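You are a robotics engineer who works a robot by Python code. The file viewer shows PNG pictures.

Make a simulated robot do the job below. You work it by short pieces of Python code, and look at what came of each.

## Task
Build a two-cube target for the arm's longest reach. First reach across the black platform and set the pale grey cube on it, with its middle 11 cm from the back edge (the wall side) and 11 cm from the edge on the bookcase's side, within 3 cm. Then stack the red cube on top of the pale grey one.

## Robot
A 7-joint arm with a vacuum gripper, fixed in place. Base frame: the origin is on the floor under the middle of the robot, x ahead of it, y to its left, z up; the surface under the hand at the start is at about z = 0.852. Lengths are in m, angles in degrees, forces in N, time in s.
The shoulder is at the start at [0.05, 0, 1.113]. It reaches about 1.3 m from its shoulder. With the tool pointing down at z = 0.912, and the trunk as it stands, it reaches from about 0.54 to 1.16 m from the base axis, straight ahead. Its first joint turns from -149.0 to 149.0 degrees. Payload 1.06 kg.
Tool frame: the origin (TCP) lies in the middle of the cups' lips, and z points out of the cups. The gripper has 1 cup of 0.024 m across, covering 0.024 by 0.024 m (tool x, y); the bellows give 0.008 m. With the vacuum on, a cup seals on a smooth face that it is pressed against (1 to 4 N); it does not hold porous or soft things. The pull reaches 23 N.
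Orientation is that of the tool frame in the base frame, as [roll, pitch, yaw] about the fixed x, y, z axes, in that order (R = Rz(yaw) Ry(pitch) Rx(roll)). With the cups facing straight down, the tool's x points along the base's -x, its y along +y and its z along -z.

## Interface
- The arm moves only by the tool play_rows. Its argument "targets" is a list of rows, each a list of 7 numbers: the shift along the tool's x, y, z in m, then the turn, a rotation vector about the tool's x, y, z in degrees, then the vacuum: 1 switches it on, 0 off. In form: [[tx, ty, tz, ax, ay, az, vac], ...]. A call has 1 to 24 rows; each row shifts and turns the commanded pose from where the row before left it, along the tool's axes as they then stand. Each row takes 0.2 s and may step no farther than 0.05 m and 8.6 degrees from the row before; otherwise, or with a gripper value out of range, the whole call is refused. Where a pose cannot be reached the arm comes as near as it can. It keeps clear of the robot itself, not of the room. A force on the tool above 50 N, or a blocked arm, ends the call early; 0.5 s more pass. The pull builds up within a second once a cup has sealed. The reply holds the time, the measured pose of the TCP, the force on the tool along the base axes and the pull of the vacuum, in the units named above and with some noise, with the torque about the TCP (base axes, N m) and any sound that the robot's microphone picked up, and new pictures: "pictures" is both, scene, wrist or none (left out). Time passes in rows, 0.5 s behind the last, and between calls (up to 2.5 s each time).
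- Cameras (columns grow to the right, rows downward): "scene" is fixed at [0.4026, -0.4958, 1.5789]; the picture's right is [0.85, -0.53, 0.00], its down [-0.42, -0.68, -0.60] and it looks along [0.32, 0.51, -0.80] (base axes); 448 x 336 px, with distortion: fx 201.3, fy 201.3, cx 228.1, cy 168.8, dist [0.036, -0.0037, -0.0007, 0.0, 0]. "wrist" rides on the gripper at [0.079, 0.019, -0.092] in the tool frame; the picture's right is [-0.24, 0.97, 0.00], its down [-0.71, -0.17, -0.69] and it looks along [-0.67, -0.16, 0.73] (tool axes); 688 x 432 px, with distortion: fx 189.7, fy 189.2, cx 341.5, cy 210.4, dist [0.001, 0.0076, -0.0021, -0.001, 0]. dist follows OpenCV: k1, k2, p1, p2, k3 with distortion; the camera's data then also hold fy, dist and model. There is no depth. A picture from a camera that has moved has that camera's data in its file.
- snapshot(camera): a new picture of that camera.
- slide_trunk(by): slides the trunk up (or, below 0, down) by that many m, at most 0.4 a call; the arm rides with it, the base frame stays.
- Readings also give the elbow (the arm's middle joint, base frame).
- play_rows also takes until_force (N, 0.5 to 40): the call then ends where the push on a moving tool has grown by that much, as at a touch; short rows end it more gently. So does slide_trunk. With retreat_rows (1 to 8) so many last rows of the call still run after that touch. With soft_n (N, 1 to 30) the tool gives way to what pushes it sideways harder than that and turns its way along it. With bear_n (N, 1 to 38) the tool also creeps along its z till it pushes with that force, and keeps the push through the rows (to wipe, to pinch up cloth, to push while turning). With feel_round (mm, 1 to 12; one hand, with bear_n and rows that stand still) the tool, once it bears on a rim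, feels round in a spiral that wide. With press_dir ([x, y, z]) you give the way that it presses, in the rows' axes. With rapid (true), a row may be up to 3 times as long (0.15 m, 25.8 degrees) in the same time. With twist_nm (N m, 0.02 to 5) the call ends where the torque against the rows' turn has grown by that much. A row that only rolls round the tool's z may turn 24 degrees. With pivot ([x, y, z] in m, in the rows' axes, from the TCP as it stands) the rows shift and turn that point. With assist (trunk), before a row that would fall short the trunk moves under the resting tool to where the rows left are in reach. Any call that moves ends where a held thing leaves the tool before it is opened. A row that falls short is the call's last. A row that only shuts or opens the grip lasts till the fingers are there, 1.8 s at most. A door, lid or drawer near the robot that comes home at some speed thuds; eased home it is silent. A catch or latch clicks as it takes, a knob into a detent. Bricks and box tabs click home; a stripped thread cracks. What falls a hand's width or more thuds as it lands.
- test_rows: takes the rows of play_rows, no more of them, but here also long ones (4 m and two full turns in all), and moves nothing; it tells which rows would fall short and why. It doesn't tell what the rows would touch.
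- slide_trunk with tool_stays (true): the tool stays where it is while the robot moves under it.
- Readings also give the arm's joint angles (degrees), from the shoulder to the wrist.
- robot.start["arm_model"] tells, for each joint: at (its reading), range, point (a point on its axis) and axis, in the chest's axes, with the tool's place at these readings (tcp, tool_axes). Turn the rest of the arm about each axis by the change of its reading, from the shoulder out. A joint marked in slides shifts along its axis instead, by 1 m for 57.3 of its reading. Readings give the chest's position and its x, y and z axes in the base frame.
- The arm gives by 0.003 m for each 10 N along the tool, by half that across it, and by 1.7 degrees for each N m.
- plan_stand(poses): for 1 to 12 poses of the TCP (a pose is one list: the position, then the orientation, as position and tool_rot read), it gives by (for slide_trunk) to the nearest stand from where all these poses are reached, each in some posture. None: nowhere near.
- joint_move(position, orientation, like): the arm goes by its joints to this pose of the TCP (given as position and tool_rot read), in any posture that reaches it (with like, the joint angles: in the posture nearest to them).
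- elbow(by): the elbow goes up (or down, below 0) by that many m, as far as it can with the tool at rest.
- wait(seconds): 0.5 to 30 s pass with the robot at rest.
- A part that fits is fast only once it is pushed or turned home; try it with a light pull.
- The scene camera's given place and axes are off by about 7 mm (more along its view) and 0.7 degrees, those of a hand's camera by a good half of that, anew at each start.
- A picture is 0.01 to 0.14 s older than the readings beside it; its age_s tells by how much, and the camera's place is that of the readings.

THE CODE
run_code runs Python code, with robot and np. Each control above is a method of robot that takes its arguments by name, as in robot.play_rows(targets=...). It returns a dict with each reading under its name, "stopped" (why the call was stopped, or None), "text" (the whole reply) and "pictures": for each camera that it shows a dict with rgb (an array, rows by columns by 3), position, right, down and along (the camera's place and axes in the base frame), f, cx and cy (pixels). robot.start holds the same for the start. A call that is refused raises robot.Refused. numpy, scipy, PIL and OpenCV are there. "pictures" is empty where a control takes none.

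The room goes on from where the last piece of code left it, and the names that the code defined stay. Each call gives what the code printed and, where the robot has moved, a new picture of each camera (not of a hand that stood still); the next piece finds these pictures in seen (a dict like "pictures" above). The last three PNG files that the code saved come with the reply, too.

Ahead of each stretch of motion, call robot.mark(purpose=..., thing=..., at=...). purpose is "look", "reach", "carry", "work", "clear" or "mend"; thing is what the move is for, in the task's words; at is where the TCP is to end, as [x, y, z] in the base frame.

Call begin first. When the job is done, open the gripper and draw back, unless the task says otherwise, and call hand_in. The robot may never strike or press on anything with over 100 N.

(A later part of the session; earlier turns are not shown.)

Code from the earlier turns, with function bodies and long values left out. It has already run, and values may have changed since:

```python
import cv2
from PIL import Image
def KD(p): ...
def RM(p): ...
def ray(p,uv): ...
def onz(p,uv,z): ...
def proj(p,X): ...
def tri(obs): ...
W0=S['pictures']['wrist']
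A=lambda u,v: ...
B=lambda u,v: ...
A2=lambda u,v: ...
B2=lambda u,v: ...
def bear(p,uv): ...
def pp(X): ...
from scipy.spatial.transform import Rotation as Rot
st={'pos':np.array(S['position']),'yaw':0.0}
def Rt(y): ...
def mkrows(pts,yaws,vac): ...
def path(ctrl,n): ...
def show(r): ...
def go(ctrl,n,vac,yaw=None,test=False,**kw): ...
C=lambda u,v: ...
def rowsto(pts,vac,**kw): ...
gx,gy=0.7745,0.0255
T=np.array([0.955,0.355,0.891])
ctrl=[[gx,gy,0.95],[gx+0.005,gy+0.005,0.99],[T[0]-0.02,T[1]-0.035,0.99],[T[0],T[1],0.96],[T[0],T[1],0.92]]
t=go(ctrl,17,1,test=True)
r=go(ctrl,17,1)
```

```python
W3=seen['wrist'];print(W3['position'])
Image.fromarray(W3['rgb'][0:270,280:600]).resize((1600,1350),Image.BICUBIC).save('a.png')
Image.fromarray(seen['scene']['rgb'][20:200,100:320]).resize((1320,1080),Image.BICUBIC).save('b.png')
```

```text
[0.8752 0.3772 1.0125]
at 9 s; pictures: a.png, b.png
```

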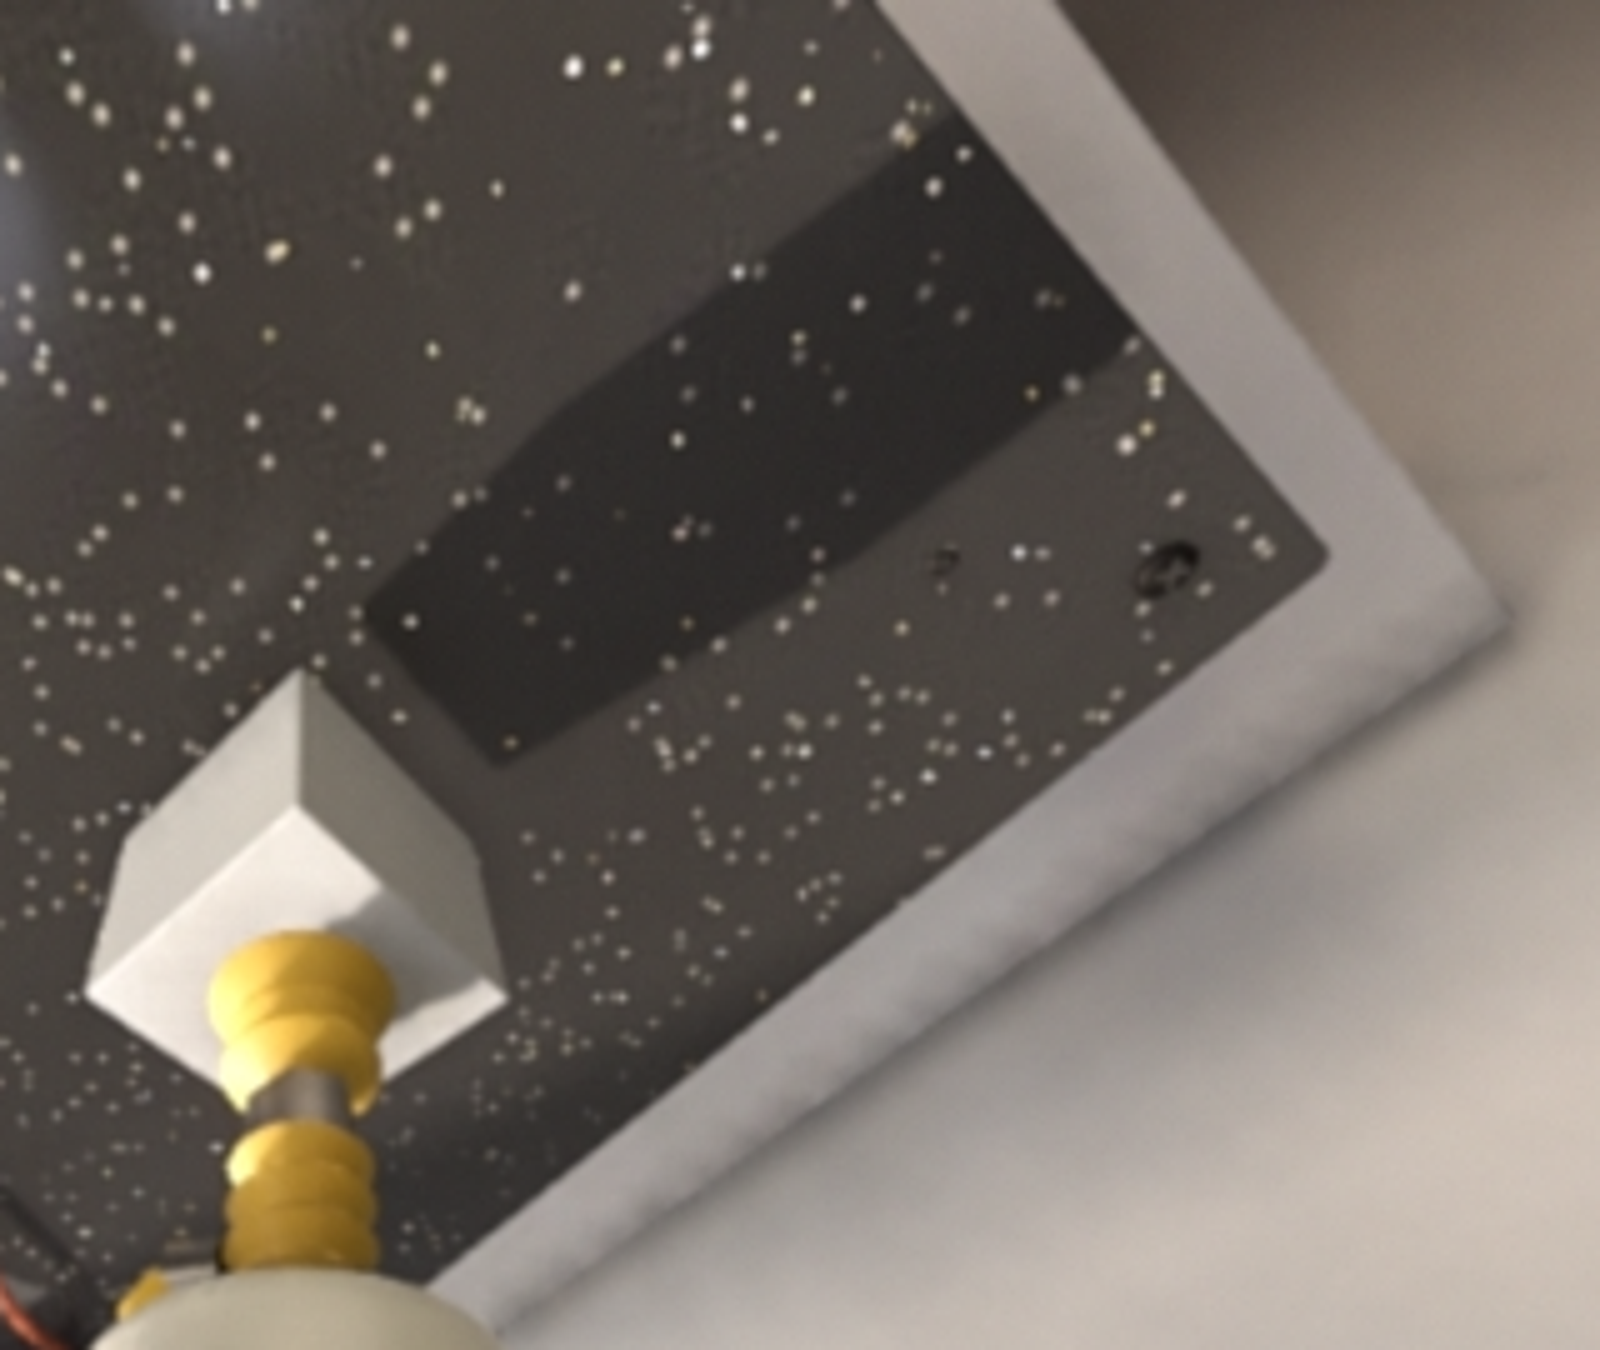

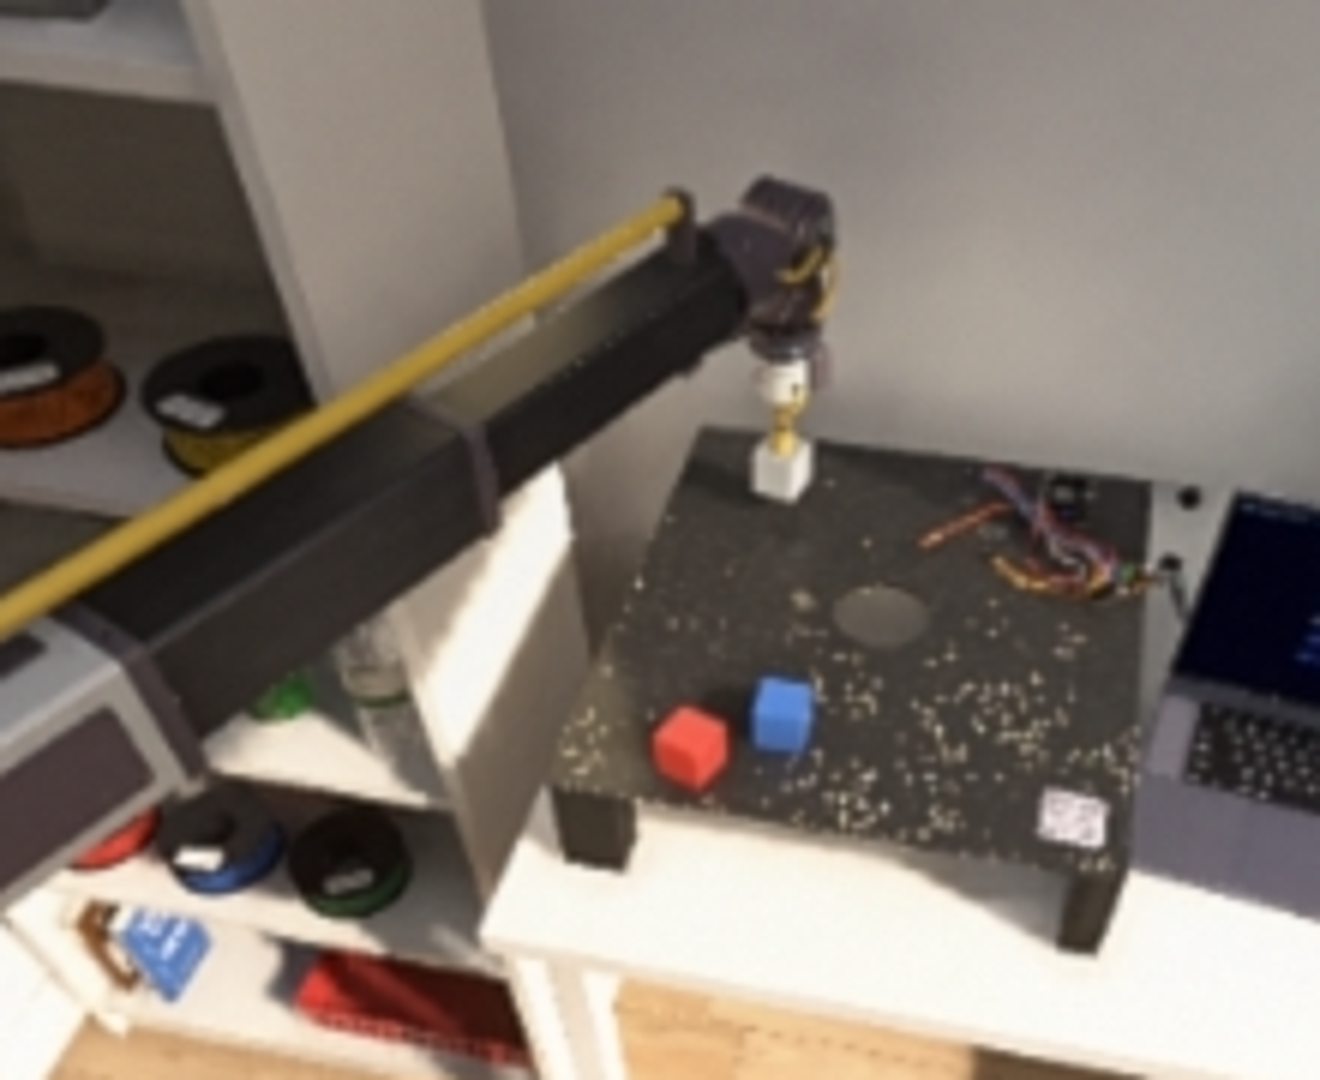

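```python
cor=onz(W3,C(1333,555),.852);le=onz(W3,C(873,0),.852);be=onz(W3,C(430,1283),.852)
print(cor,le,be,tri([(W3,C(1333,555)),(W0,B(1443,556))]))
zt=W3['position'][2]-0.092
gc=np.array([onz(W3,C(*c),zt) for c in [(85,995),(298,806),(509,996)]]);print(gc,np.linalg.norm(np.diff(gc,axis=0),axis=1),[np.degrees(np.arctan2(d[1],d[0]))%90 for d in np.diff(gc,axis=0)])
m=(gc[0]+gc[2])/2
def dl(p,a,b):
    d=(b-a)[:2];d=d/np.linalg.norm(d);e=(p-a)[:2];return abs(d[0]*e[1]-d[1]*e[0])
print(m,'left',dl(m,cor,le),'back',dl(m,cor,be))
```

```text
[0.9569 0.5199 0.852 ] [0.8789 0.4417 0.852 ] [1.123  0.3548 0.852 ] (array([0.9673, 0.5375, 0.832 ]), [np.float64(0.00025930339354429953), np.float64(0.00025930339354451144)])
[[0.9428 0.3319 0.9205]
 [0.9237 0.3643 0.9205]
 [0.9555 0.3837 0.9205]] [0.0376 0.0373] [np.float64(30.594678164108387), np.float64(31.38141895273155)]
[0.9492 0.3578 0.9205] left 0.10902273000391562 back 0.12042999252090479
at 9 s; pictures: none, as the robot has not moved
```

```python
T=np.array([0.9615,0.361,0.891])
robot.mark(purpose='carry',thing='pale grey cube',at=T.tolist())
r=rowsto([[0.9575,0.3573,0.917],[0.96,0.3596,0.9135],[T[0],T[1],0.909]]+[[T[0],T[1],z] for z in (0.904,0.899,0.895,0.893,0.891,0.889,0.887,0.885,0.883)],1,until_force=2.5)
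```

```text
{'stopped': "stopped in row 10: the force on the tool changed by as much as was asked; the commanded pose now lies on the row's line, as far along as the tool got", 'time': 11.2, 'position': [0.9619, 0.3623, 0.892], 'tool_rot': [-180.0, 0.0, 180.0], 'ft_force': [-0.4, -0.2, 0.2], 'moment': [-0.02, 0.03, 0.02], 'pull': 22.4, 'joint angles': [-21.7, 88.4, 13.7, 15.0, 0.0, -88.4, 21.7]} []
at 11 s; pictures: scene, wrist
```

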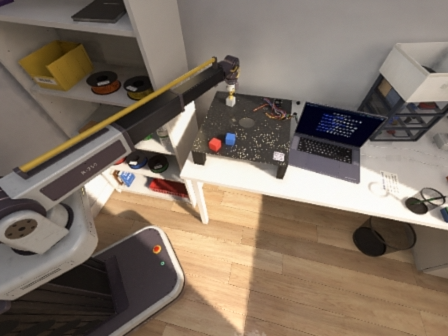

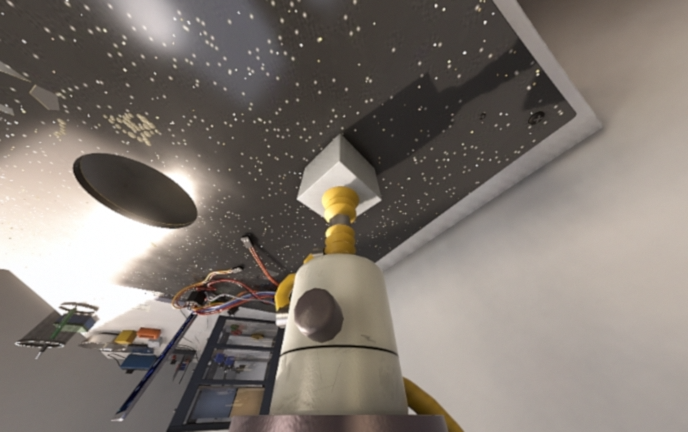

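```python
W4=seen['wrist']
robot.mark(purpose='clear',thing='pale grey cube',at=st['pos'].tolist())
r=robot.play_rows(targets=[[0,0,0,0,0,0,0]]);show(r)
if r['pull']<1.0:
    Rd=np.array([0.711,0.1068,0.891])
    robot.mark(purpose='reach',thing='red cube',at=Rd.tolist())
    r=go([[T[0],T[1],0.93],[T[0]-0.005,T[1]-0.005,0.97],[Rd[0]+0.02,Rd[1]+0.02,0.97],[Rd[0],Rd[1],0.955],[Rd[0],Rd[1],0.92]],15,0)
```

```text
{'stopped': None, 'time': 12.0, 'position': [0.9619, 0.3623, 0.8919], 'tool_rot': [-180.0, 0.0, 180.0], 'ft_force': [0.1, 0.3, 0.4], 'moment': [0.0, -0.02, 0.03], 'pull': 0.0, 'joint angles': [-21.7, 88.4, 13.7, 15.0, 0.0, -88.4, 21.7]} []
{'stopped': None, 'time': 15.4, 'position': [0.7126, 0.1091, 0.9209], 'tool_rot': [-180.0, 0.0, 180.0], 'ft_force': [0.7, 0.5, -0.3], 'moment': [0.01, -0.02, 0.01], 'pull': 0.1, 'joint angles': [-9.4, 90.1, 4.9, 6.0, 0.0, -90.1, 9.4]} []
at 15 s; pictures: scene, wrist
```

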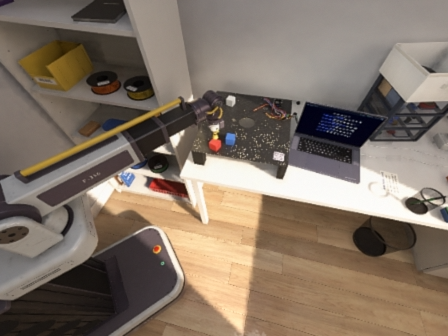

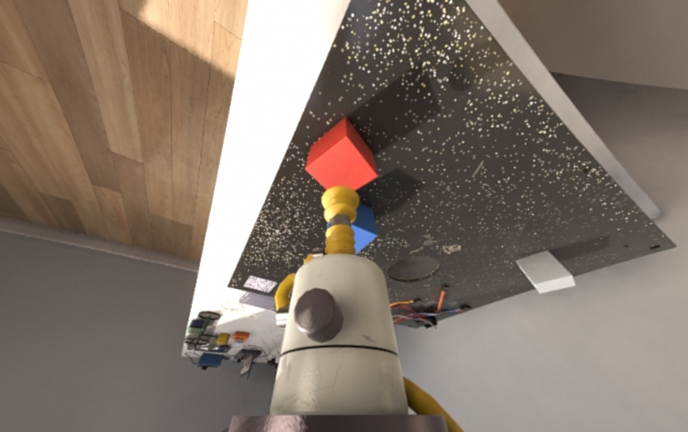

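```python
W5=seen['wrist'];print(W5['position'])
Image.fromarray(W5['rgb'][100:240,280:420]).resize((1120,1120),Image.BICUBIC).save('a.png')
rc=np.array([onz(W5,c,.892) for c in [(305,168),(378,176)]]);print(rc,rc.mean(0),onz(W5,C(302,1002),W5['position'][2]-0.092))
```

```text
[0.6336 0.1302 1.0128]
[[0.6972 0.0878 0.892 ]
 [0.7165 0.1383 0.892 ]] [0.7068 0.1131 0.892 ] [0.7089 0.1111 0.9208]
at 15 s; pictures: a.png
```

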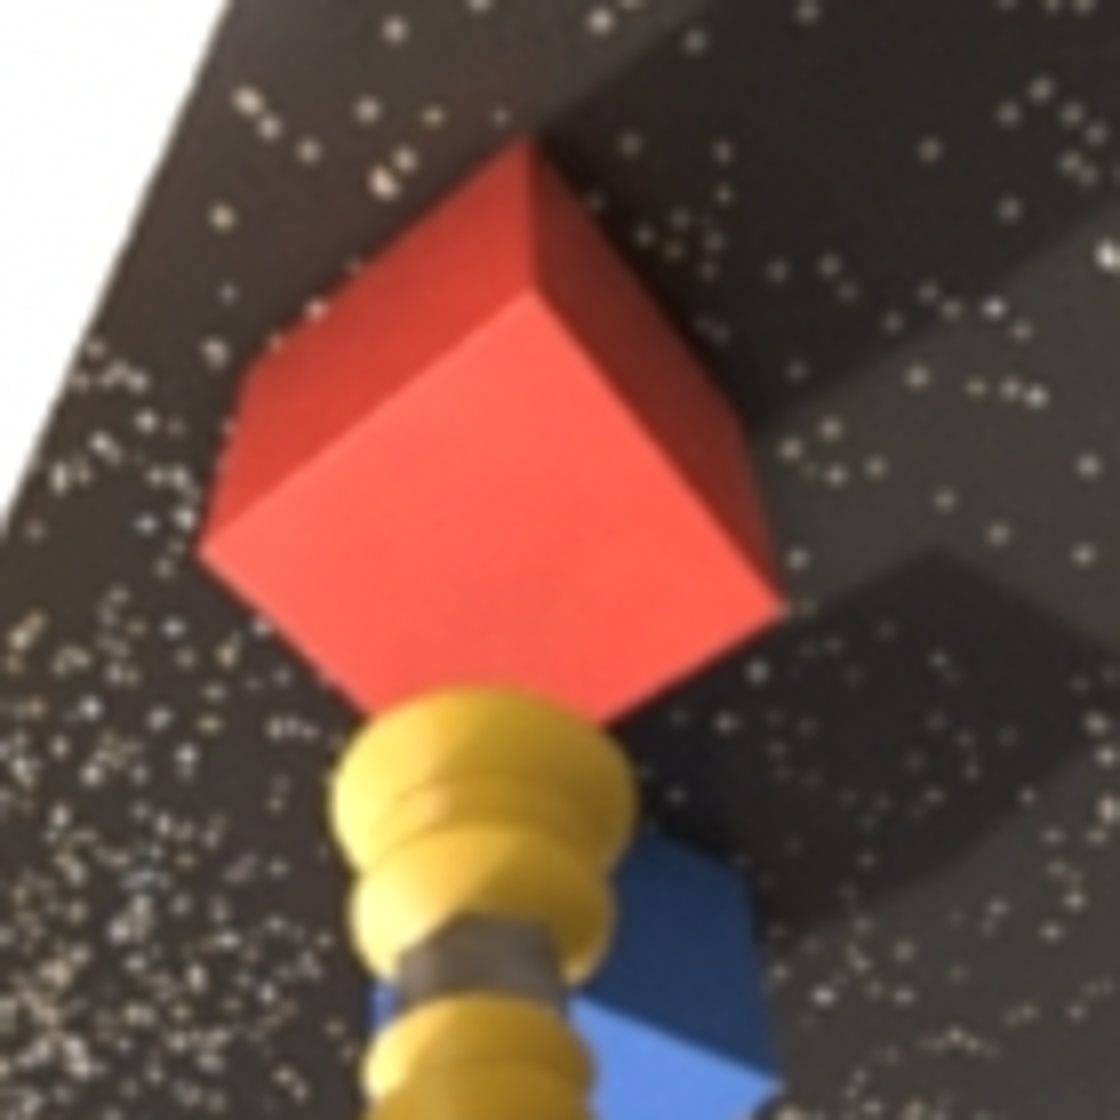

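```python
rx,ry=0.7100,0.1078
r=rowsto([[rx,ry,z] for z in (0.915,0.91,0.905,0.9,0.896,0.893,0.891,0.889,0.887,0.885,0.883)],1,until_force=2.5)
W6=robot.snapshot(camera='wrist')['pictures']['wrist']
Image.fromarray(np.hstack([W6['rgb'][110:240,280:400],W4['rgb'][110:240,280:400]])).resize((1920,1040),Image.BICUBIC).save('a.png')
```

```text
{'stopped': "stopped in row 9: the force on the tool changed by as much as was asked; the commanded pose now lies on the row's line, as far along as the tool got", 'time': 17.6, 'position': [0.709, 0.1093, 0.8907], 'tool_rot': [-180.0, 0.0, 180.0], 'ft_force': [0.2, -1.0, 1.0], 'moment': [-0.02, -0.01, -0.03], 'pull': 23.3, 'joint angles': [-9.4, 87.6, 4.8, 6.0, 0.0, -87.6, 9.4]} []
at 18 s; pictures: scene, wrist, a.png
```

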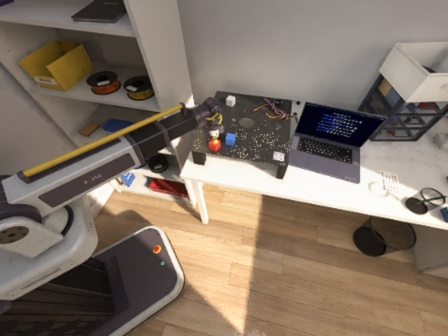

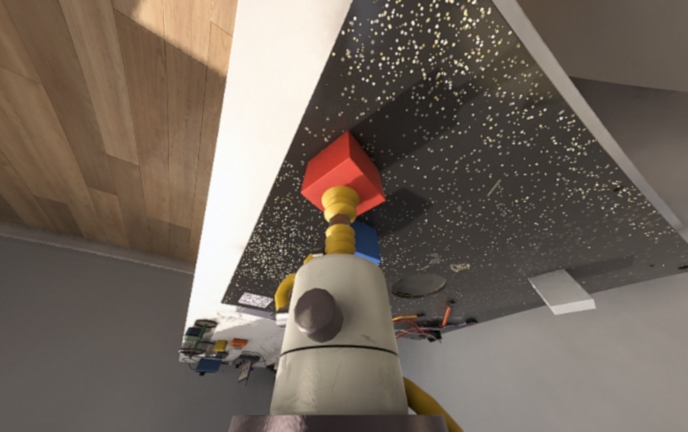

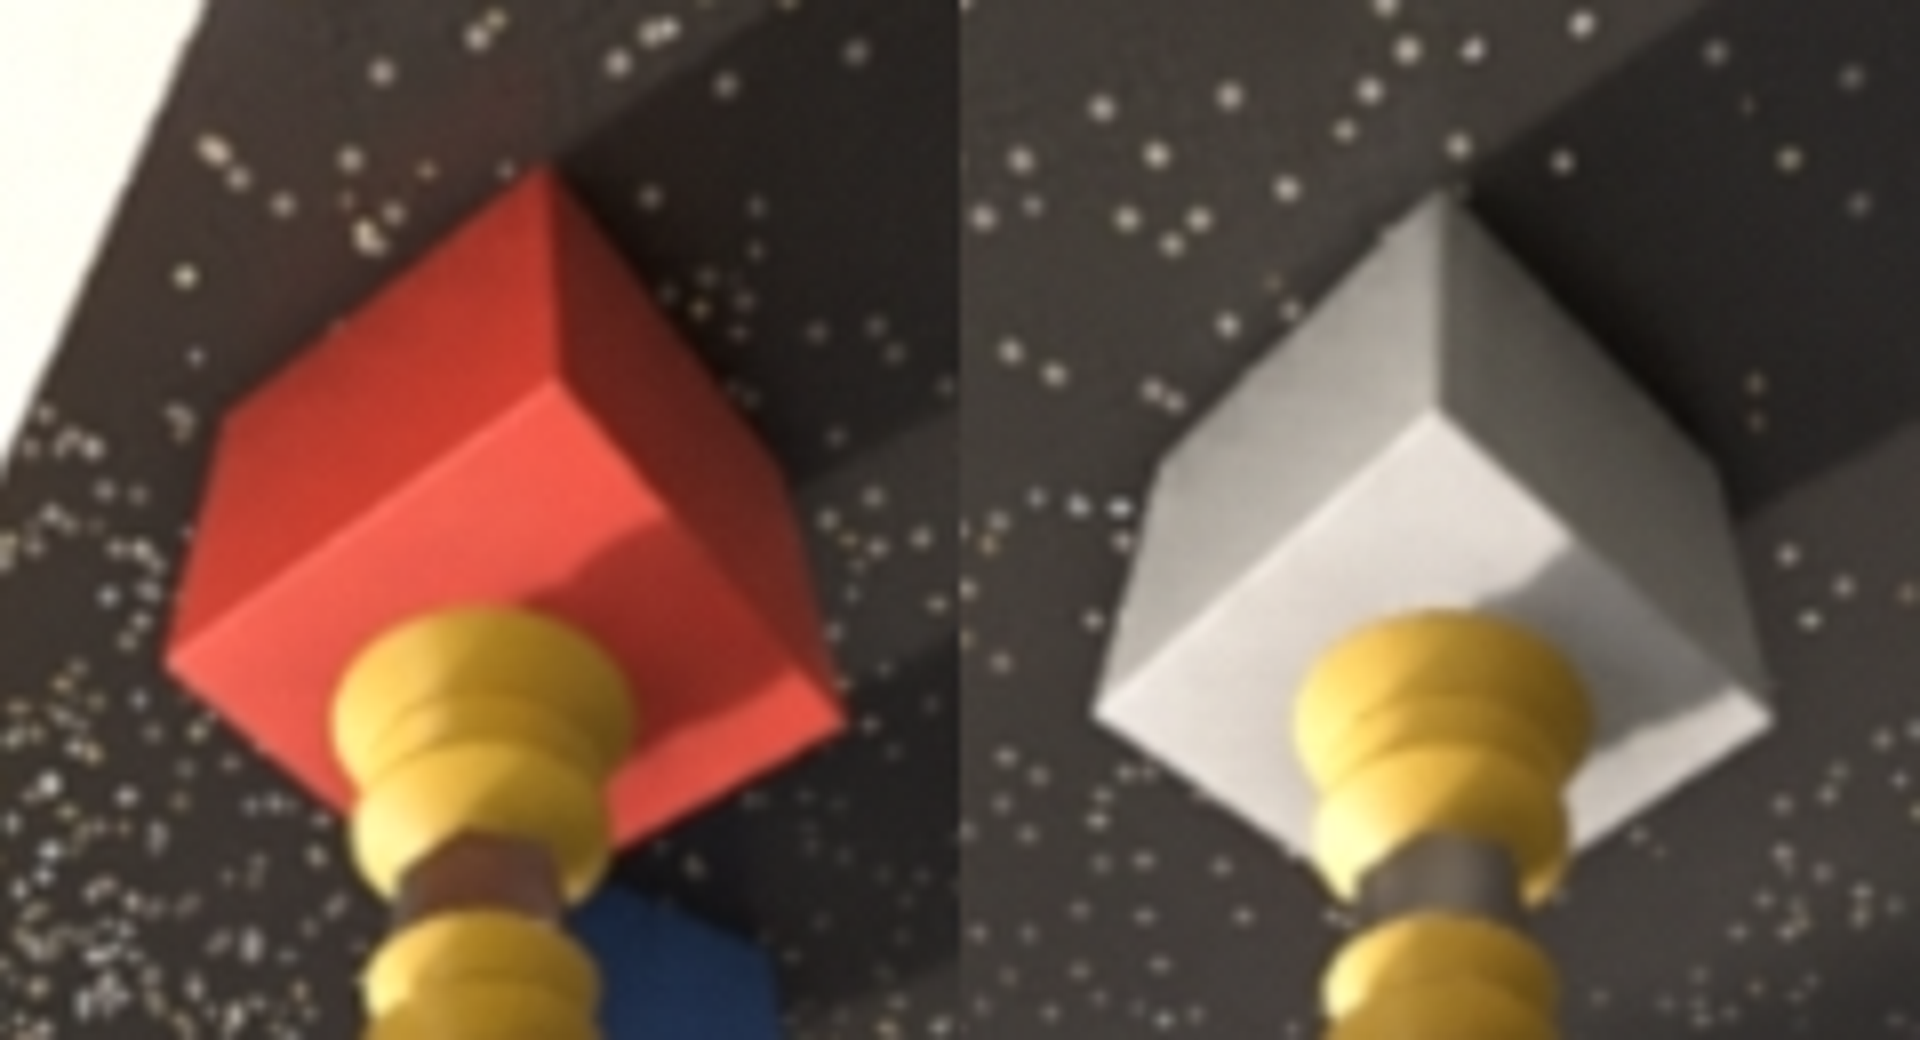

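```python
D=lambda u,v:(280+(u+.5)/8-.5,110+(v+.5)/8-.5)
def held(W,cs):
    X=np.array([onz(W,D(*c),W['position'][2]-0.092) for c in cs]);d=X[1]-X[0]
    return (X.mean(0)-onz(W,C(302,1002),W['position'][2]-0.092))[:2],np.degrees(np.arctan2(d[1],d[0]))
og,ag=held(W4,[(1090-960,714),(1776-960,718)]);orr,ar=held(W6,[(163,663),(849,721)])
dy=ag-ar;print(og,orr,dy)
Rz=Rot.from_euler('z',dy,degrees=True).as_matrix()[:2,:2]
T2=np.r_[T[:2]+og-Rz@orr,0.930];print(T2)
robot.mark(purpose='carry',thing='red cube',at=T2.tolist())
ctrl=[[rx,ry,0.95],[rx+0.005,ry+0.005,1.0],[T2[0]-0.025,T2[1]-0.025,1.015],[T2[0],T2[1],0.995],[T2[0],T2[1],0.955]]
r=go(ctrl,17,1,yaw=dy)
```

```text
[-0.0009 -0.0006] [-0.0025  0.0029] 5.773706841986382
[0.9634 0.3578 0.93  ]
{'stopped': None, 'time': 21.4, 'position': [0.9633, 0.3585, 0.9563], 'tool_rot': [179.9, -0.1, -174.3], 'ft_force': [-0.2, 0.0, 0.8], 'moment': [0.01, -0.01, -0.01], 'pull': 22.5, 'joint angles': [-21.4, 92.1, 13.9, 14.9, 0.1, -92.0, 15.7]} []
at 21 s; pictures: scene, wrist
```

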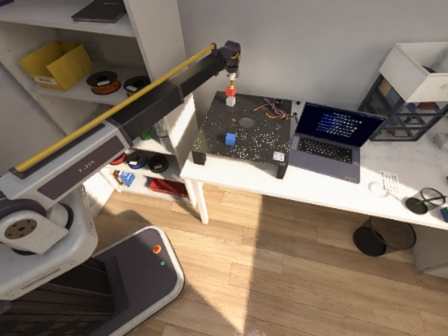

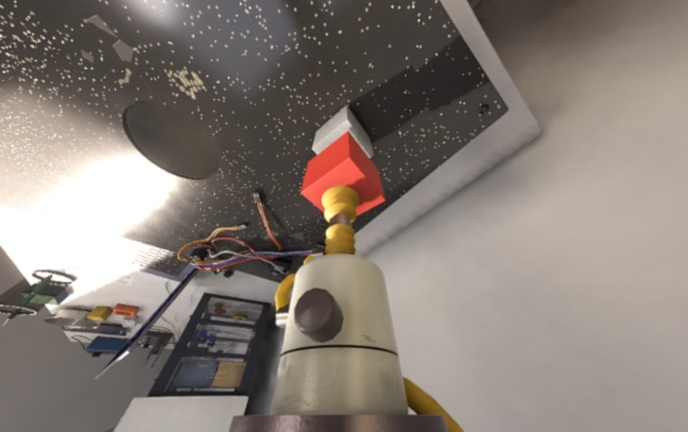

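```python
W7=seen['wrist'];zt=W7['position'][2]-0.092
X=np.array([onz(W7,D(*c),zt) for c in [(163,663),(556,378),(849,721)]])
k=8;im=np.array(Image.fromarray(W7['rgb'][90:220,280:410]).resize((130*k,130*k),Image.BICUBIC))
for z,col in((zt,(0,255,0)),(zt-0.038,(0,255,255)),(0.892,(255,255,0)),(0.854,(255,0,255))):
    Y=X.copy();Y[:,2]=z;q=np.round((proj(W7,Y)-[280,90]+.5)*k-.5).astype(np.int32);cv2.polylines(im,[q],False,col,1)
Image.fromarray(im).save('a.png')
```

```text
at 21 s; pictures: a.png
```

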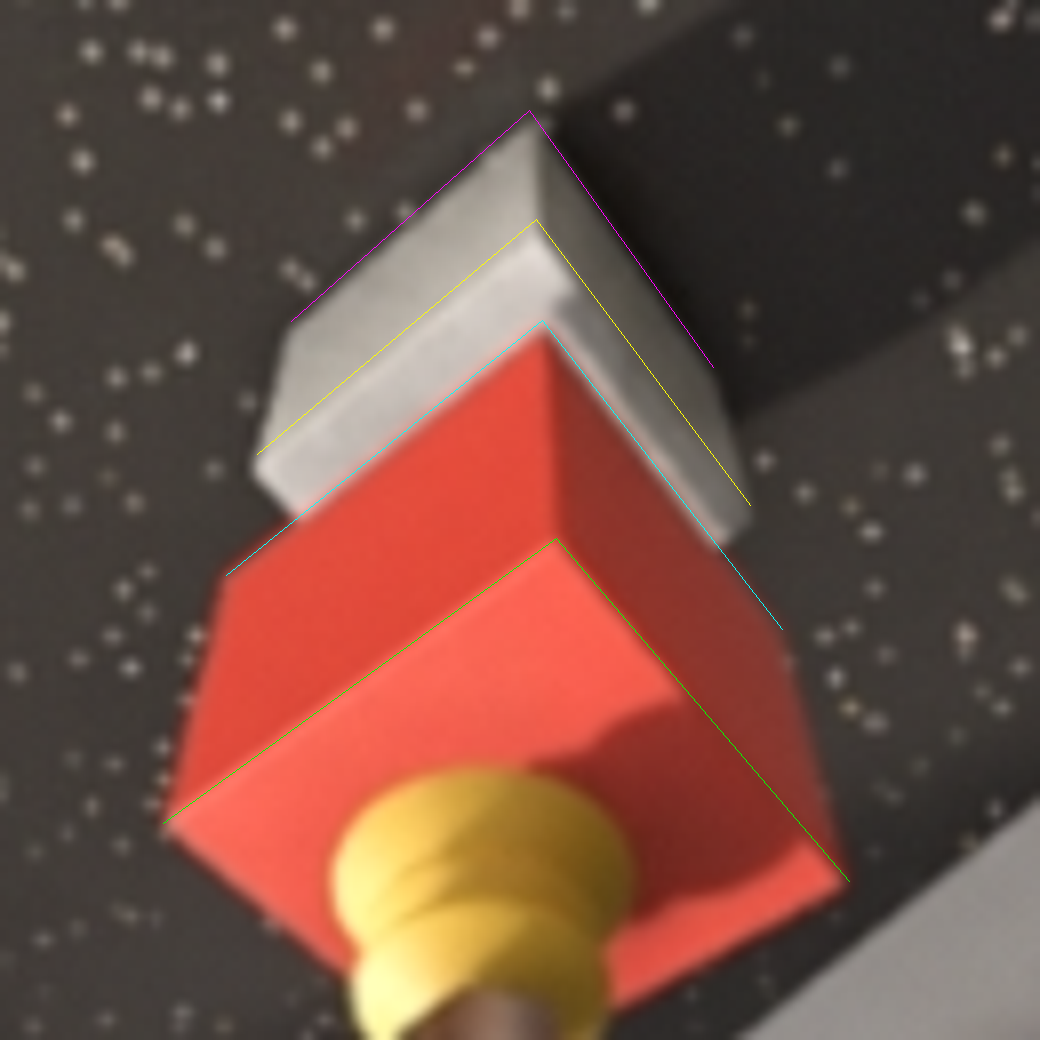

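```python
r=rowsto([[T2[0]+0.0005,T2[1],z] for z in (0.95,0.945,0.94,0.936,0.933,0.931,0.929,0.927,0.925,0.923,0.921)],1,until_force=2.5)
```

```text
{'stopped': "stopped in row 9: the force on the tool changed by as much as was asked; the commanded pose now lies on the row's line, as far along as the tool got", 'time': 23.6, 'position': [0.9646, 0.3598, 0.9308], 'tool_rot': [179.9, -0.1, -174.3], 'ft_force': [0.1, 0.1, 0.1], 'moment': [-0.04, 0.0, 0.03], 'pull': 22.8, 'joint angles': [-21.5, 90.7, 13.9, 14.9, 0.1, -90.6, 15.8]} []
at 24 s; pictures: scene, wrist
```

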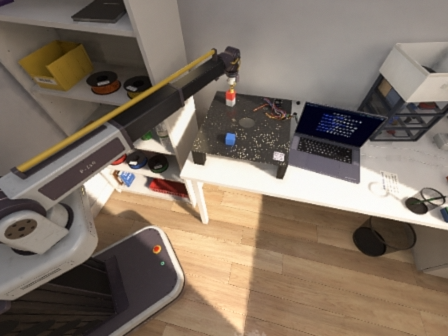

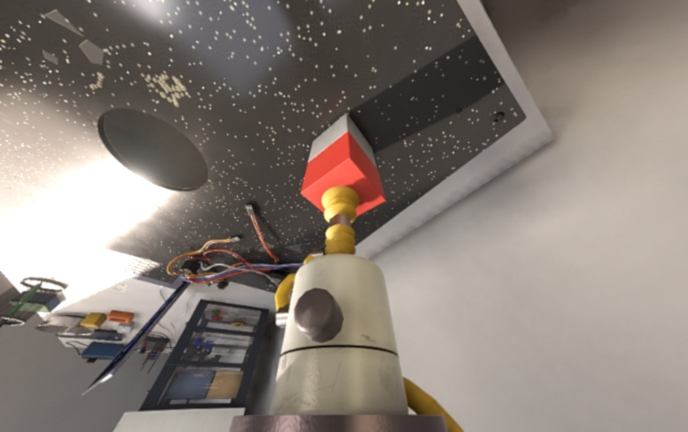

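```python
E=[0.90,0.28,1.07]
robot.mark(purpose='clear',thing='red cube',at=E)
r=robot.play_rows(targets=[[0,0,0,0,0,0,0]]);show(r)
if r['pull']<1.0:
    p=st['pos']
    r=go([[p[0],p[1],0.98],[p[0],p[1],1.03],E],9,0)
    W8=robot.snapshot(camera='wrist')['pictures']['wrist']
    Image.fromarray(W8['rgb'][0:270,300:620]).resize((1600,1350),Image.BICUBIC).save('a.png')
    s8=robot.snapshot(camera='scene')['pictures']['scene']['rgb']
    Image.fromarray(s8).resize((1344,1008),Image.BICUBIC).save('b.png')
```

```text
{'stopped': None, 'time': 24.4, 'position': [0.9646, 0.3599, 0.9307], 'tool_rot': [179.9, -0.1, -174.3], 'ft_force': [-0.2, 0.0, 0.5], 'moment': [-0.01, 0.02, -0.02], 'pull': 0.1, 'joint angles': [-21.5, 90.7, 13.9, 14.9, 0.1, -90.6, 15.8]} []
{'stopped': None, 'time': 26.7, 'position': [0.9002, 0.2821, 1.0691], 'tool_rot': [179.9, -0.1, -174.3], 'ft_force': [0.0, -0.2, -0.5], 'moment': [-0.01, 0.05, 0.0], 'pull': 0.1, 'joint angles': [-18.3, 99.6, 11.8, 12.8, 0.1, -99.5, 12.6]} []
at 27 s; pictures: scene, wrist, a.png, b.png
```

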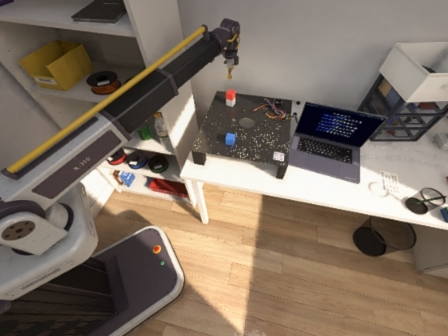

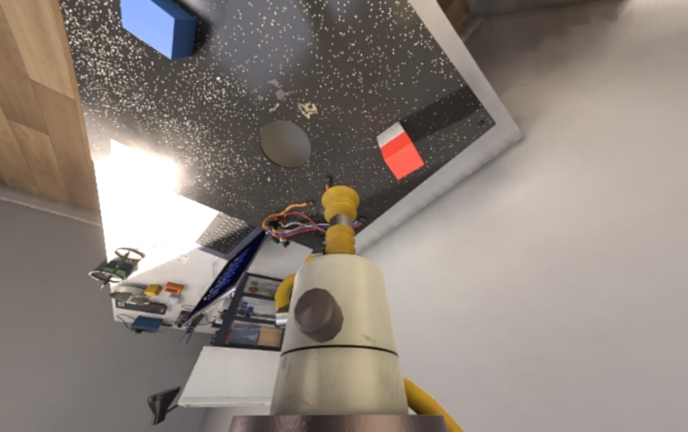

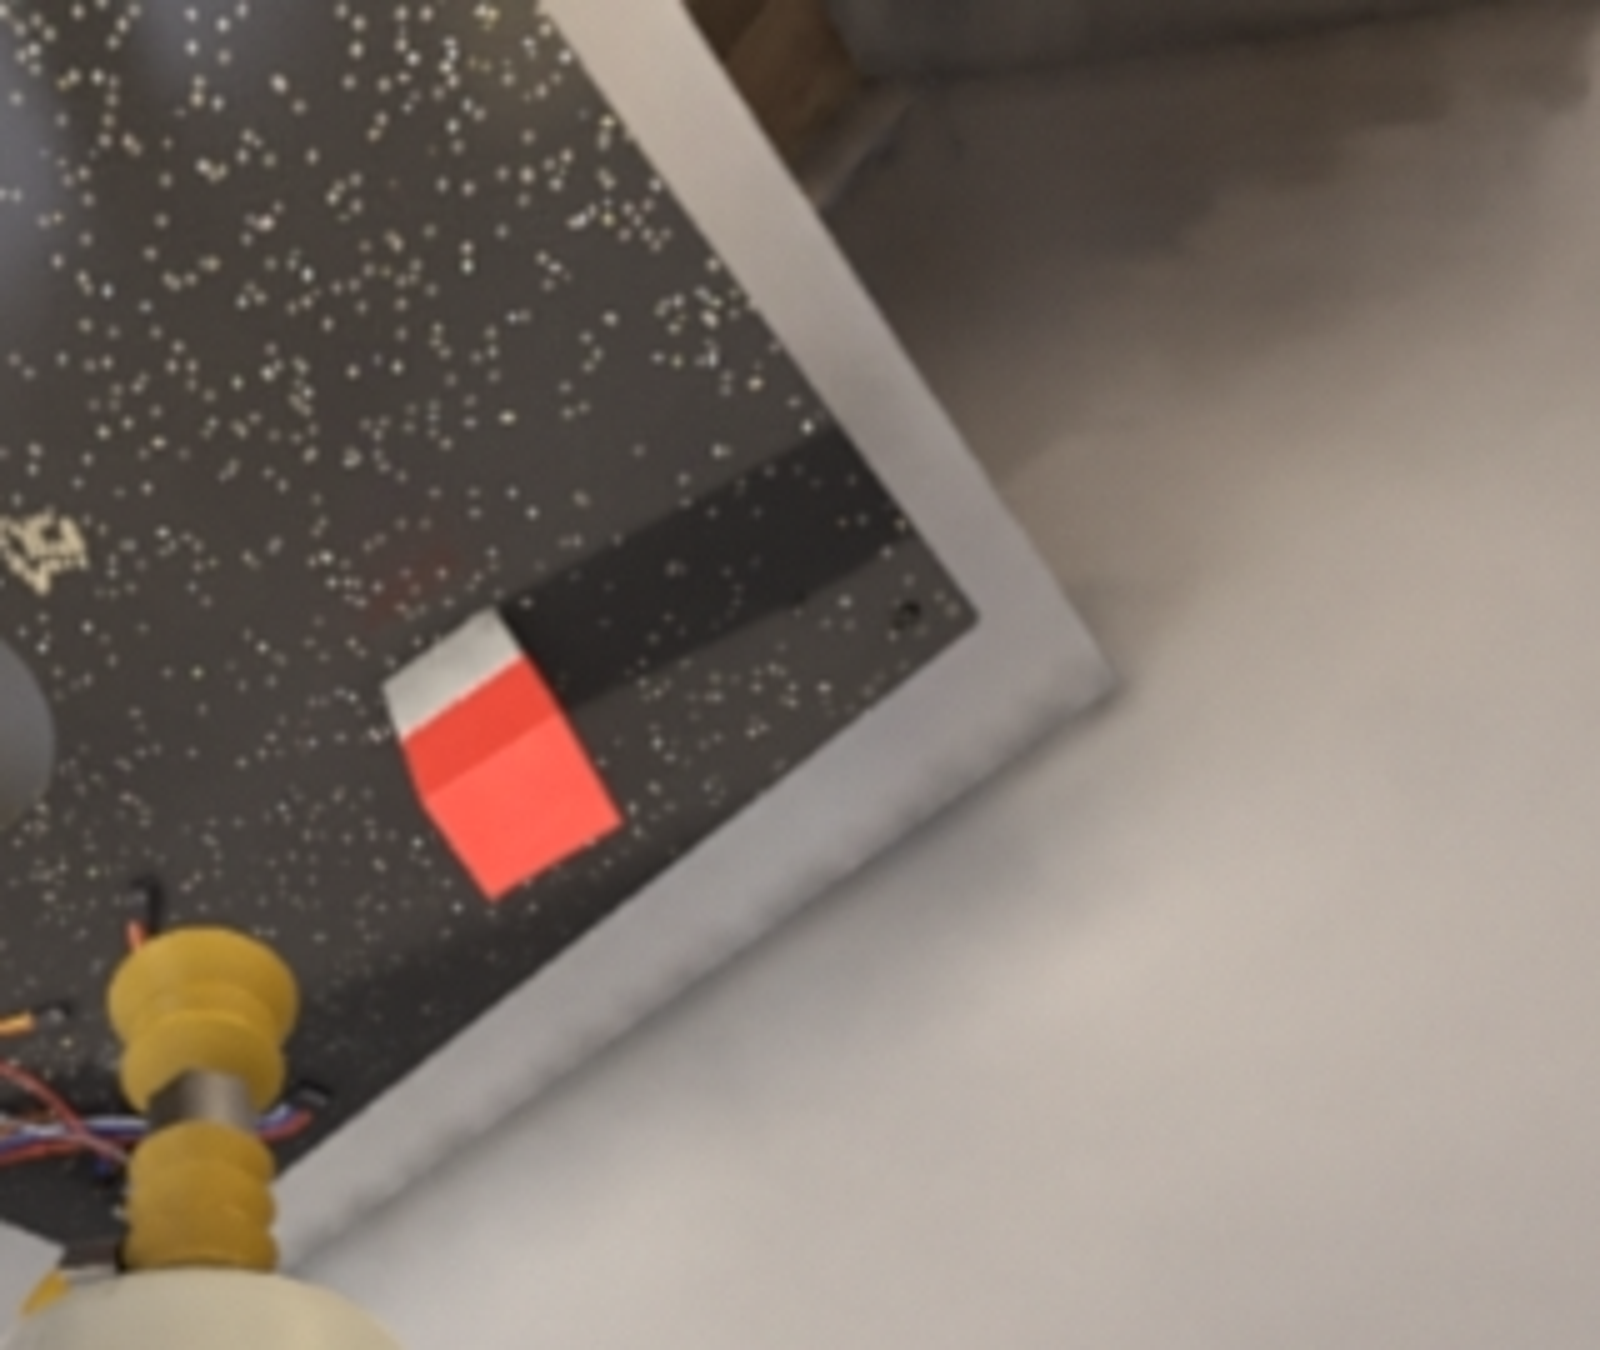

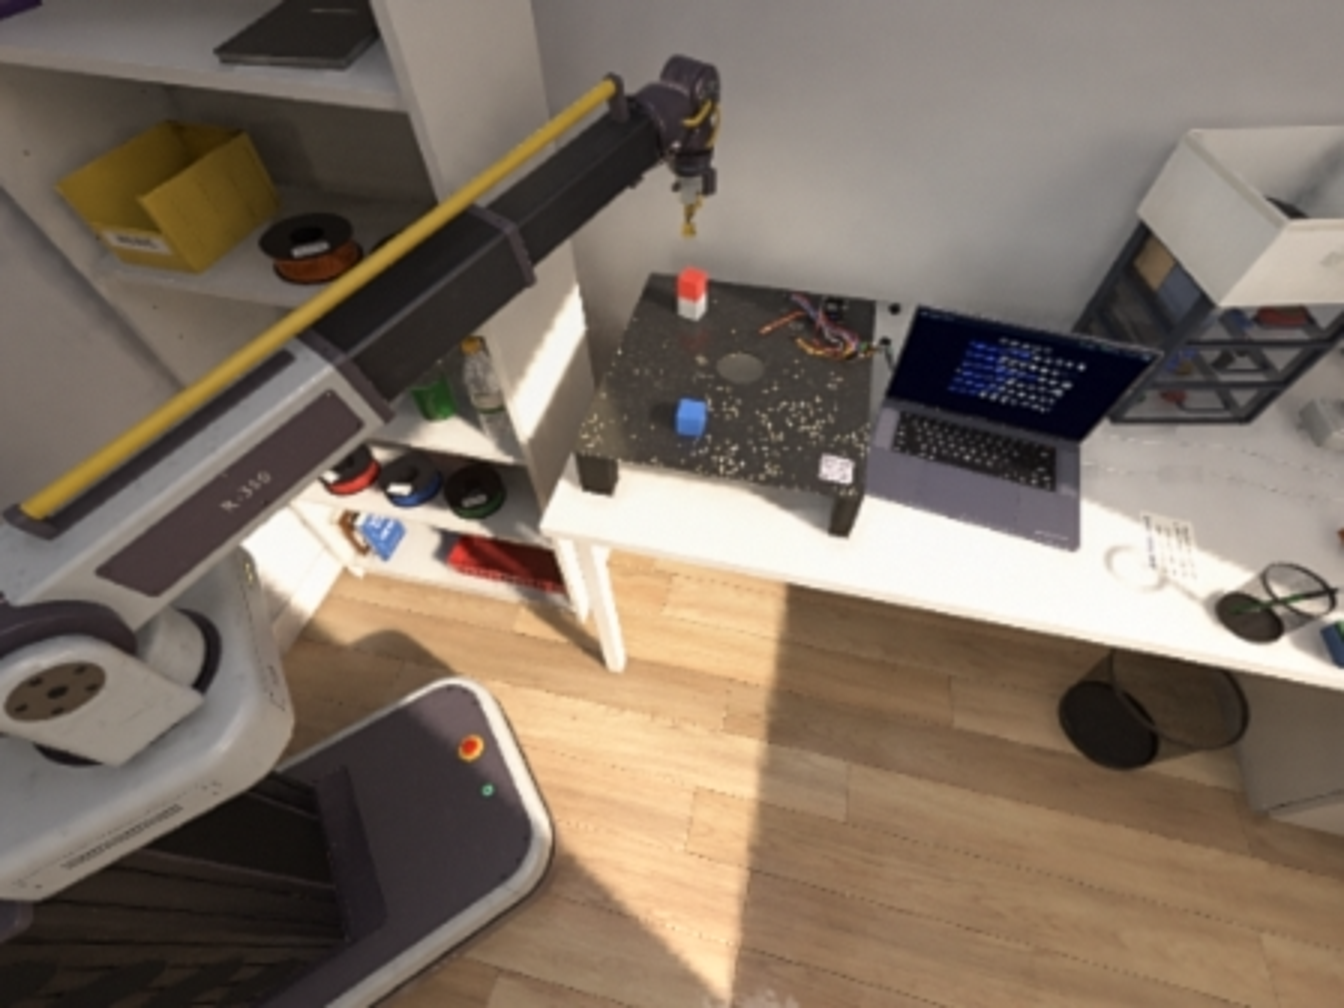

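```python
F=lambda u,v:(300+(u+.5)/5-.5,(v+.5)/5-.5)
cor=onz(W8,F(981,620),.852);le=onz(W8,F(535,0),.852);be=onz(W8,F(280,1175),.852)
a=onz(W8,F(382,685),.852);b=onz(W8,F(490,606),.852);d=b-a;m=(a+b)/2+np.array([d[1],-d[0],0])/2
mr=np.mean([onz(W8,F(*c),.930) for c in[(424,800),(556,716),(624,822),(492,901)]],0)
print(m,dl(m,cor,le),dl(m,cor,be),mr)
```

```text
[0.959 0.359 0.852] 0.11288128584311469 0.11199839902289166 [0.9596 0.3598 0.93  ]
at 27 s; pictures: none, as the robot has not moved
```

Request:
hand_in()

```text
Handed in.
```

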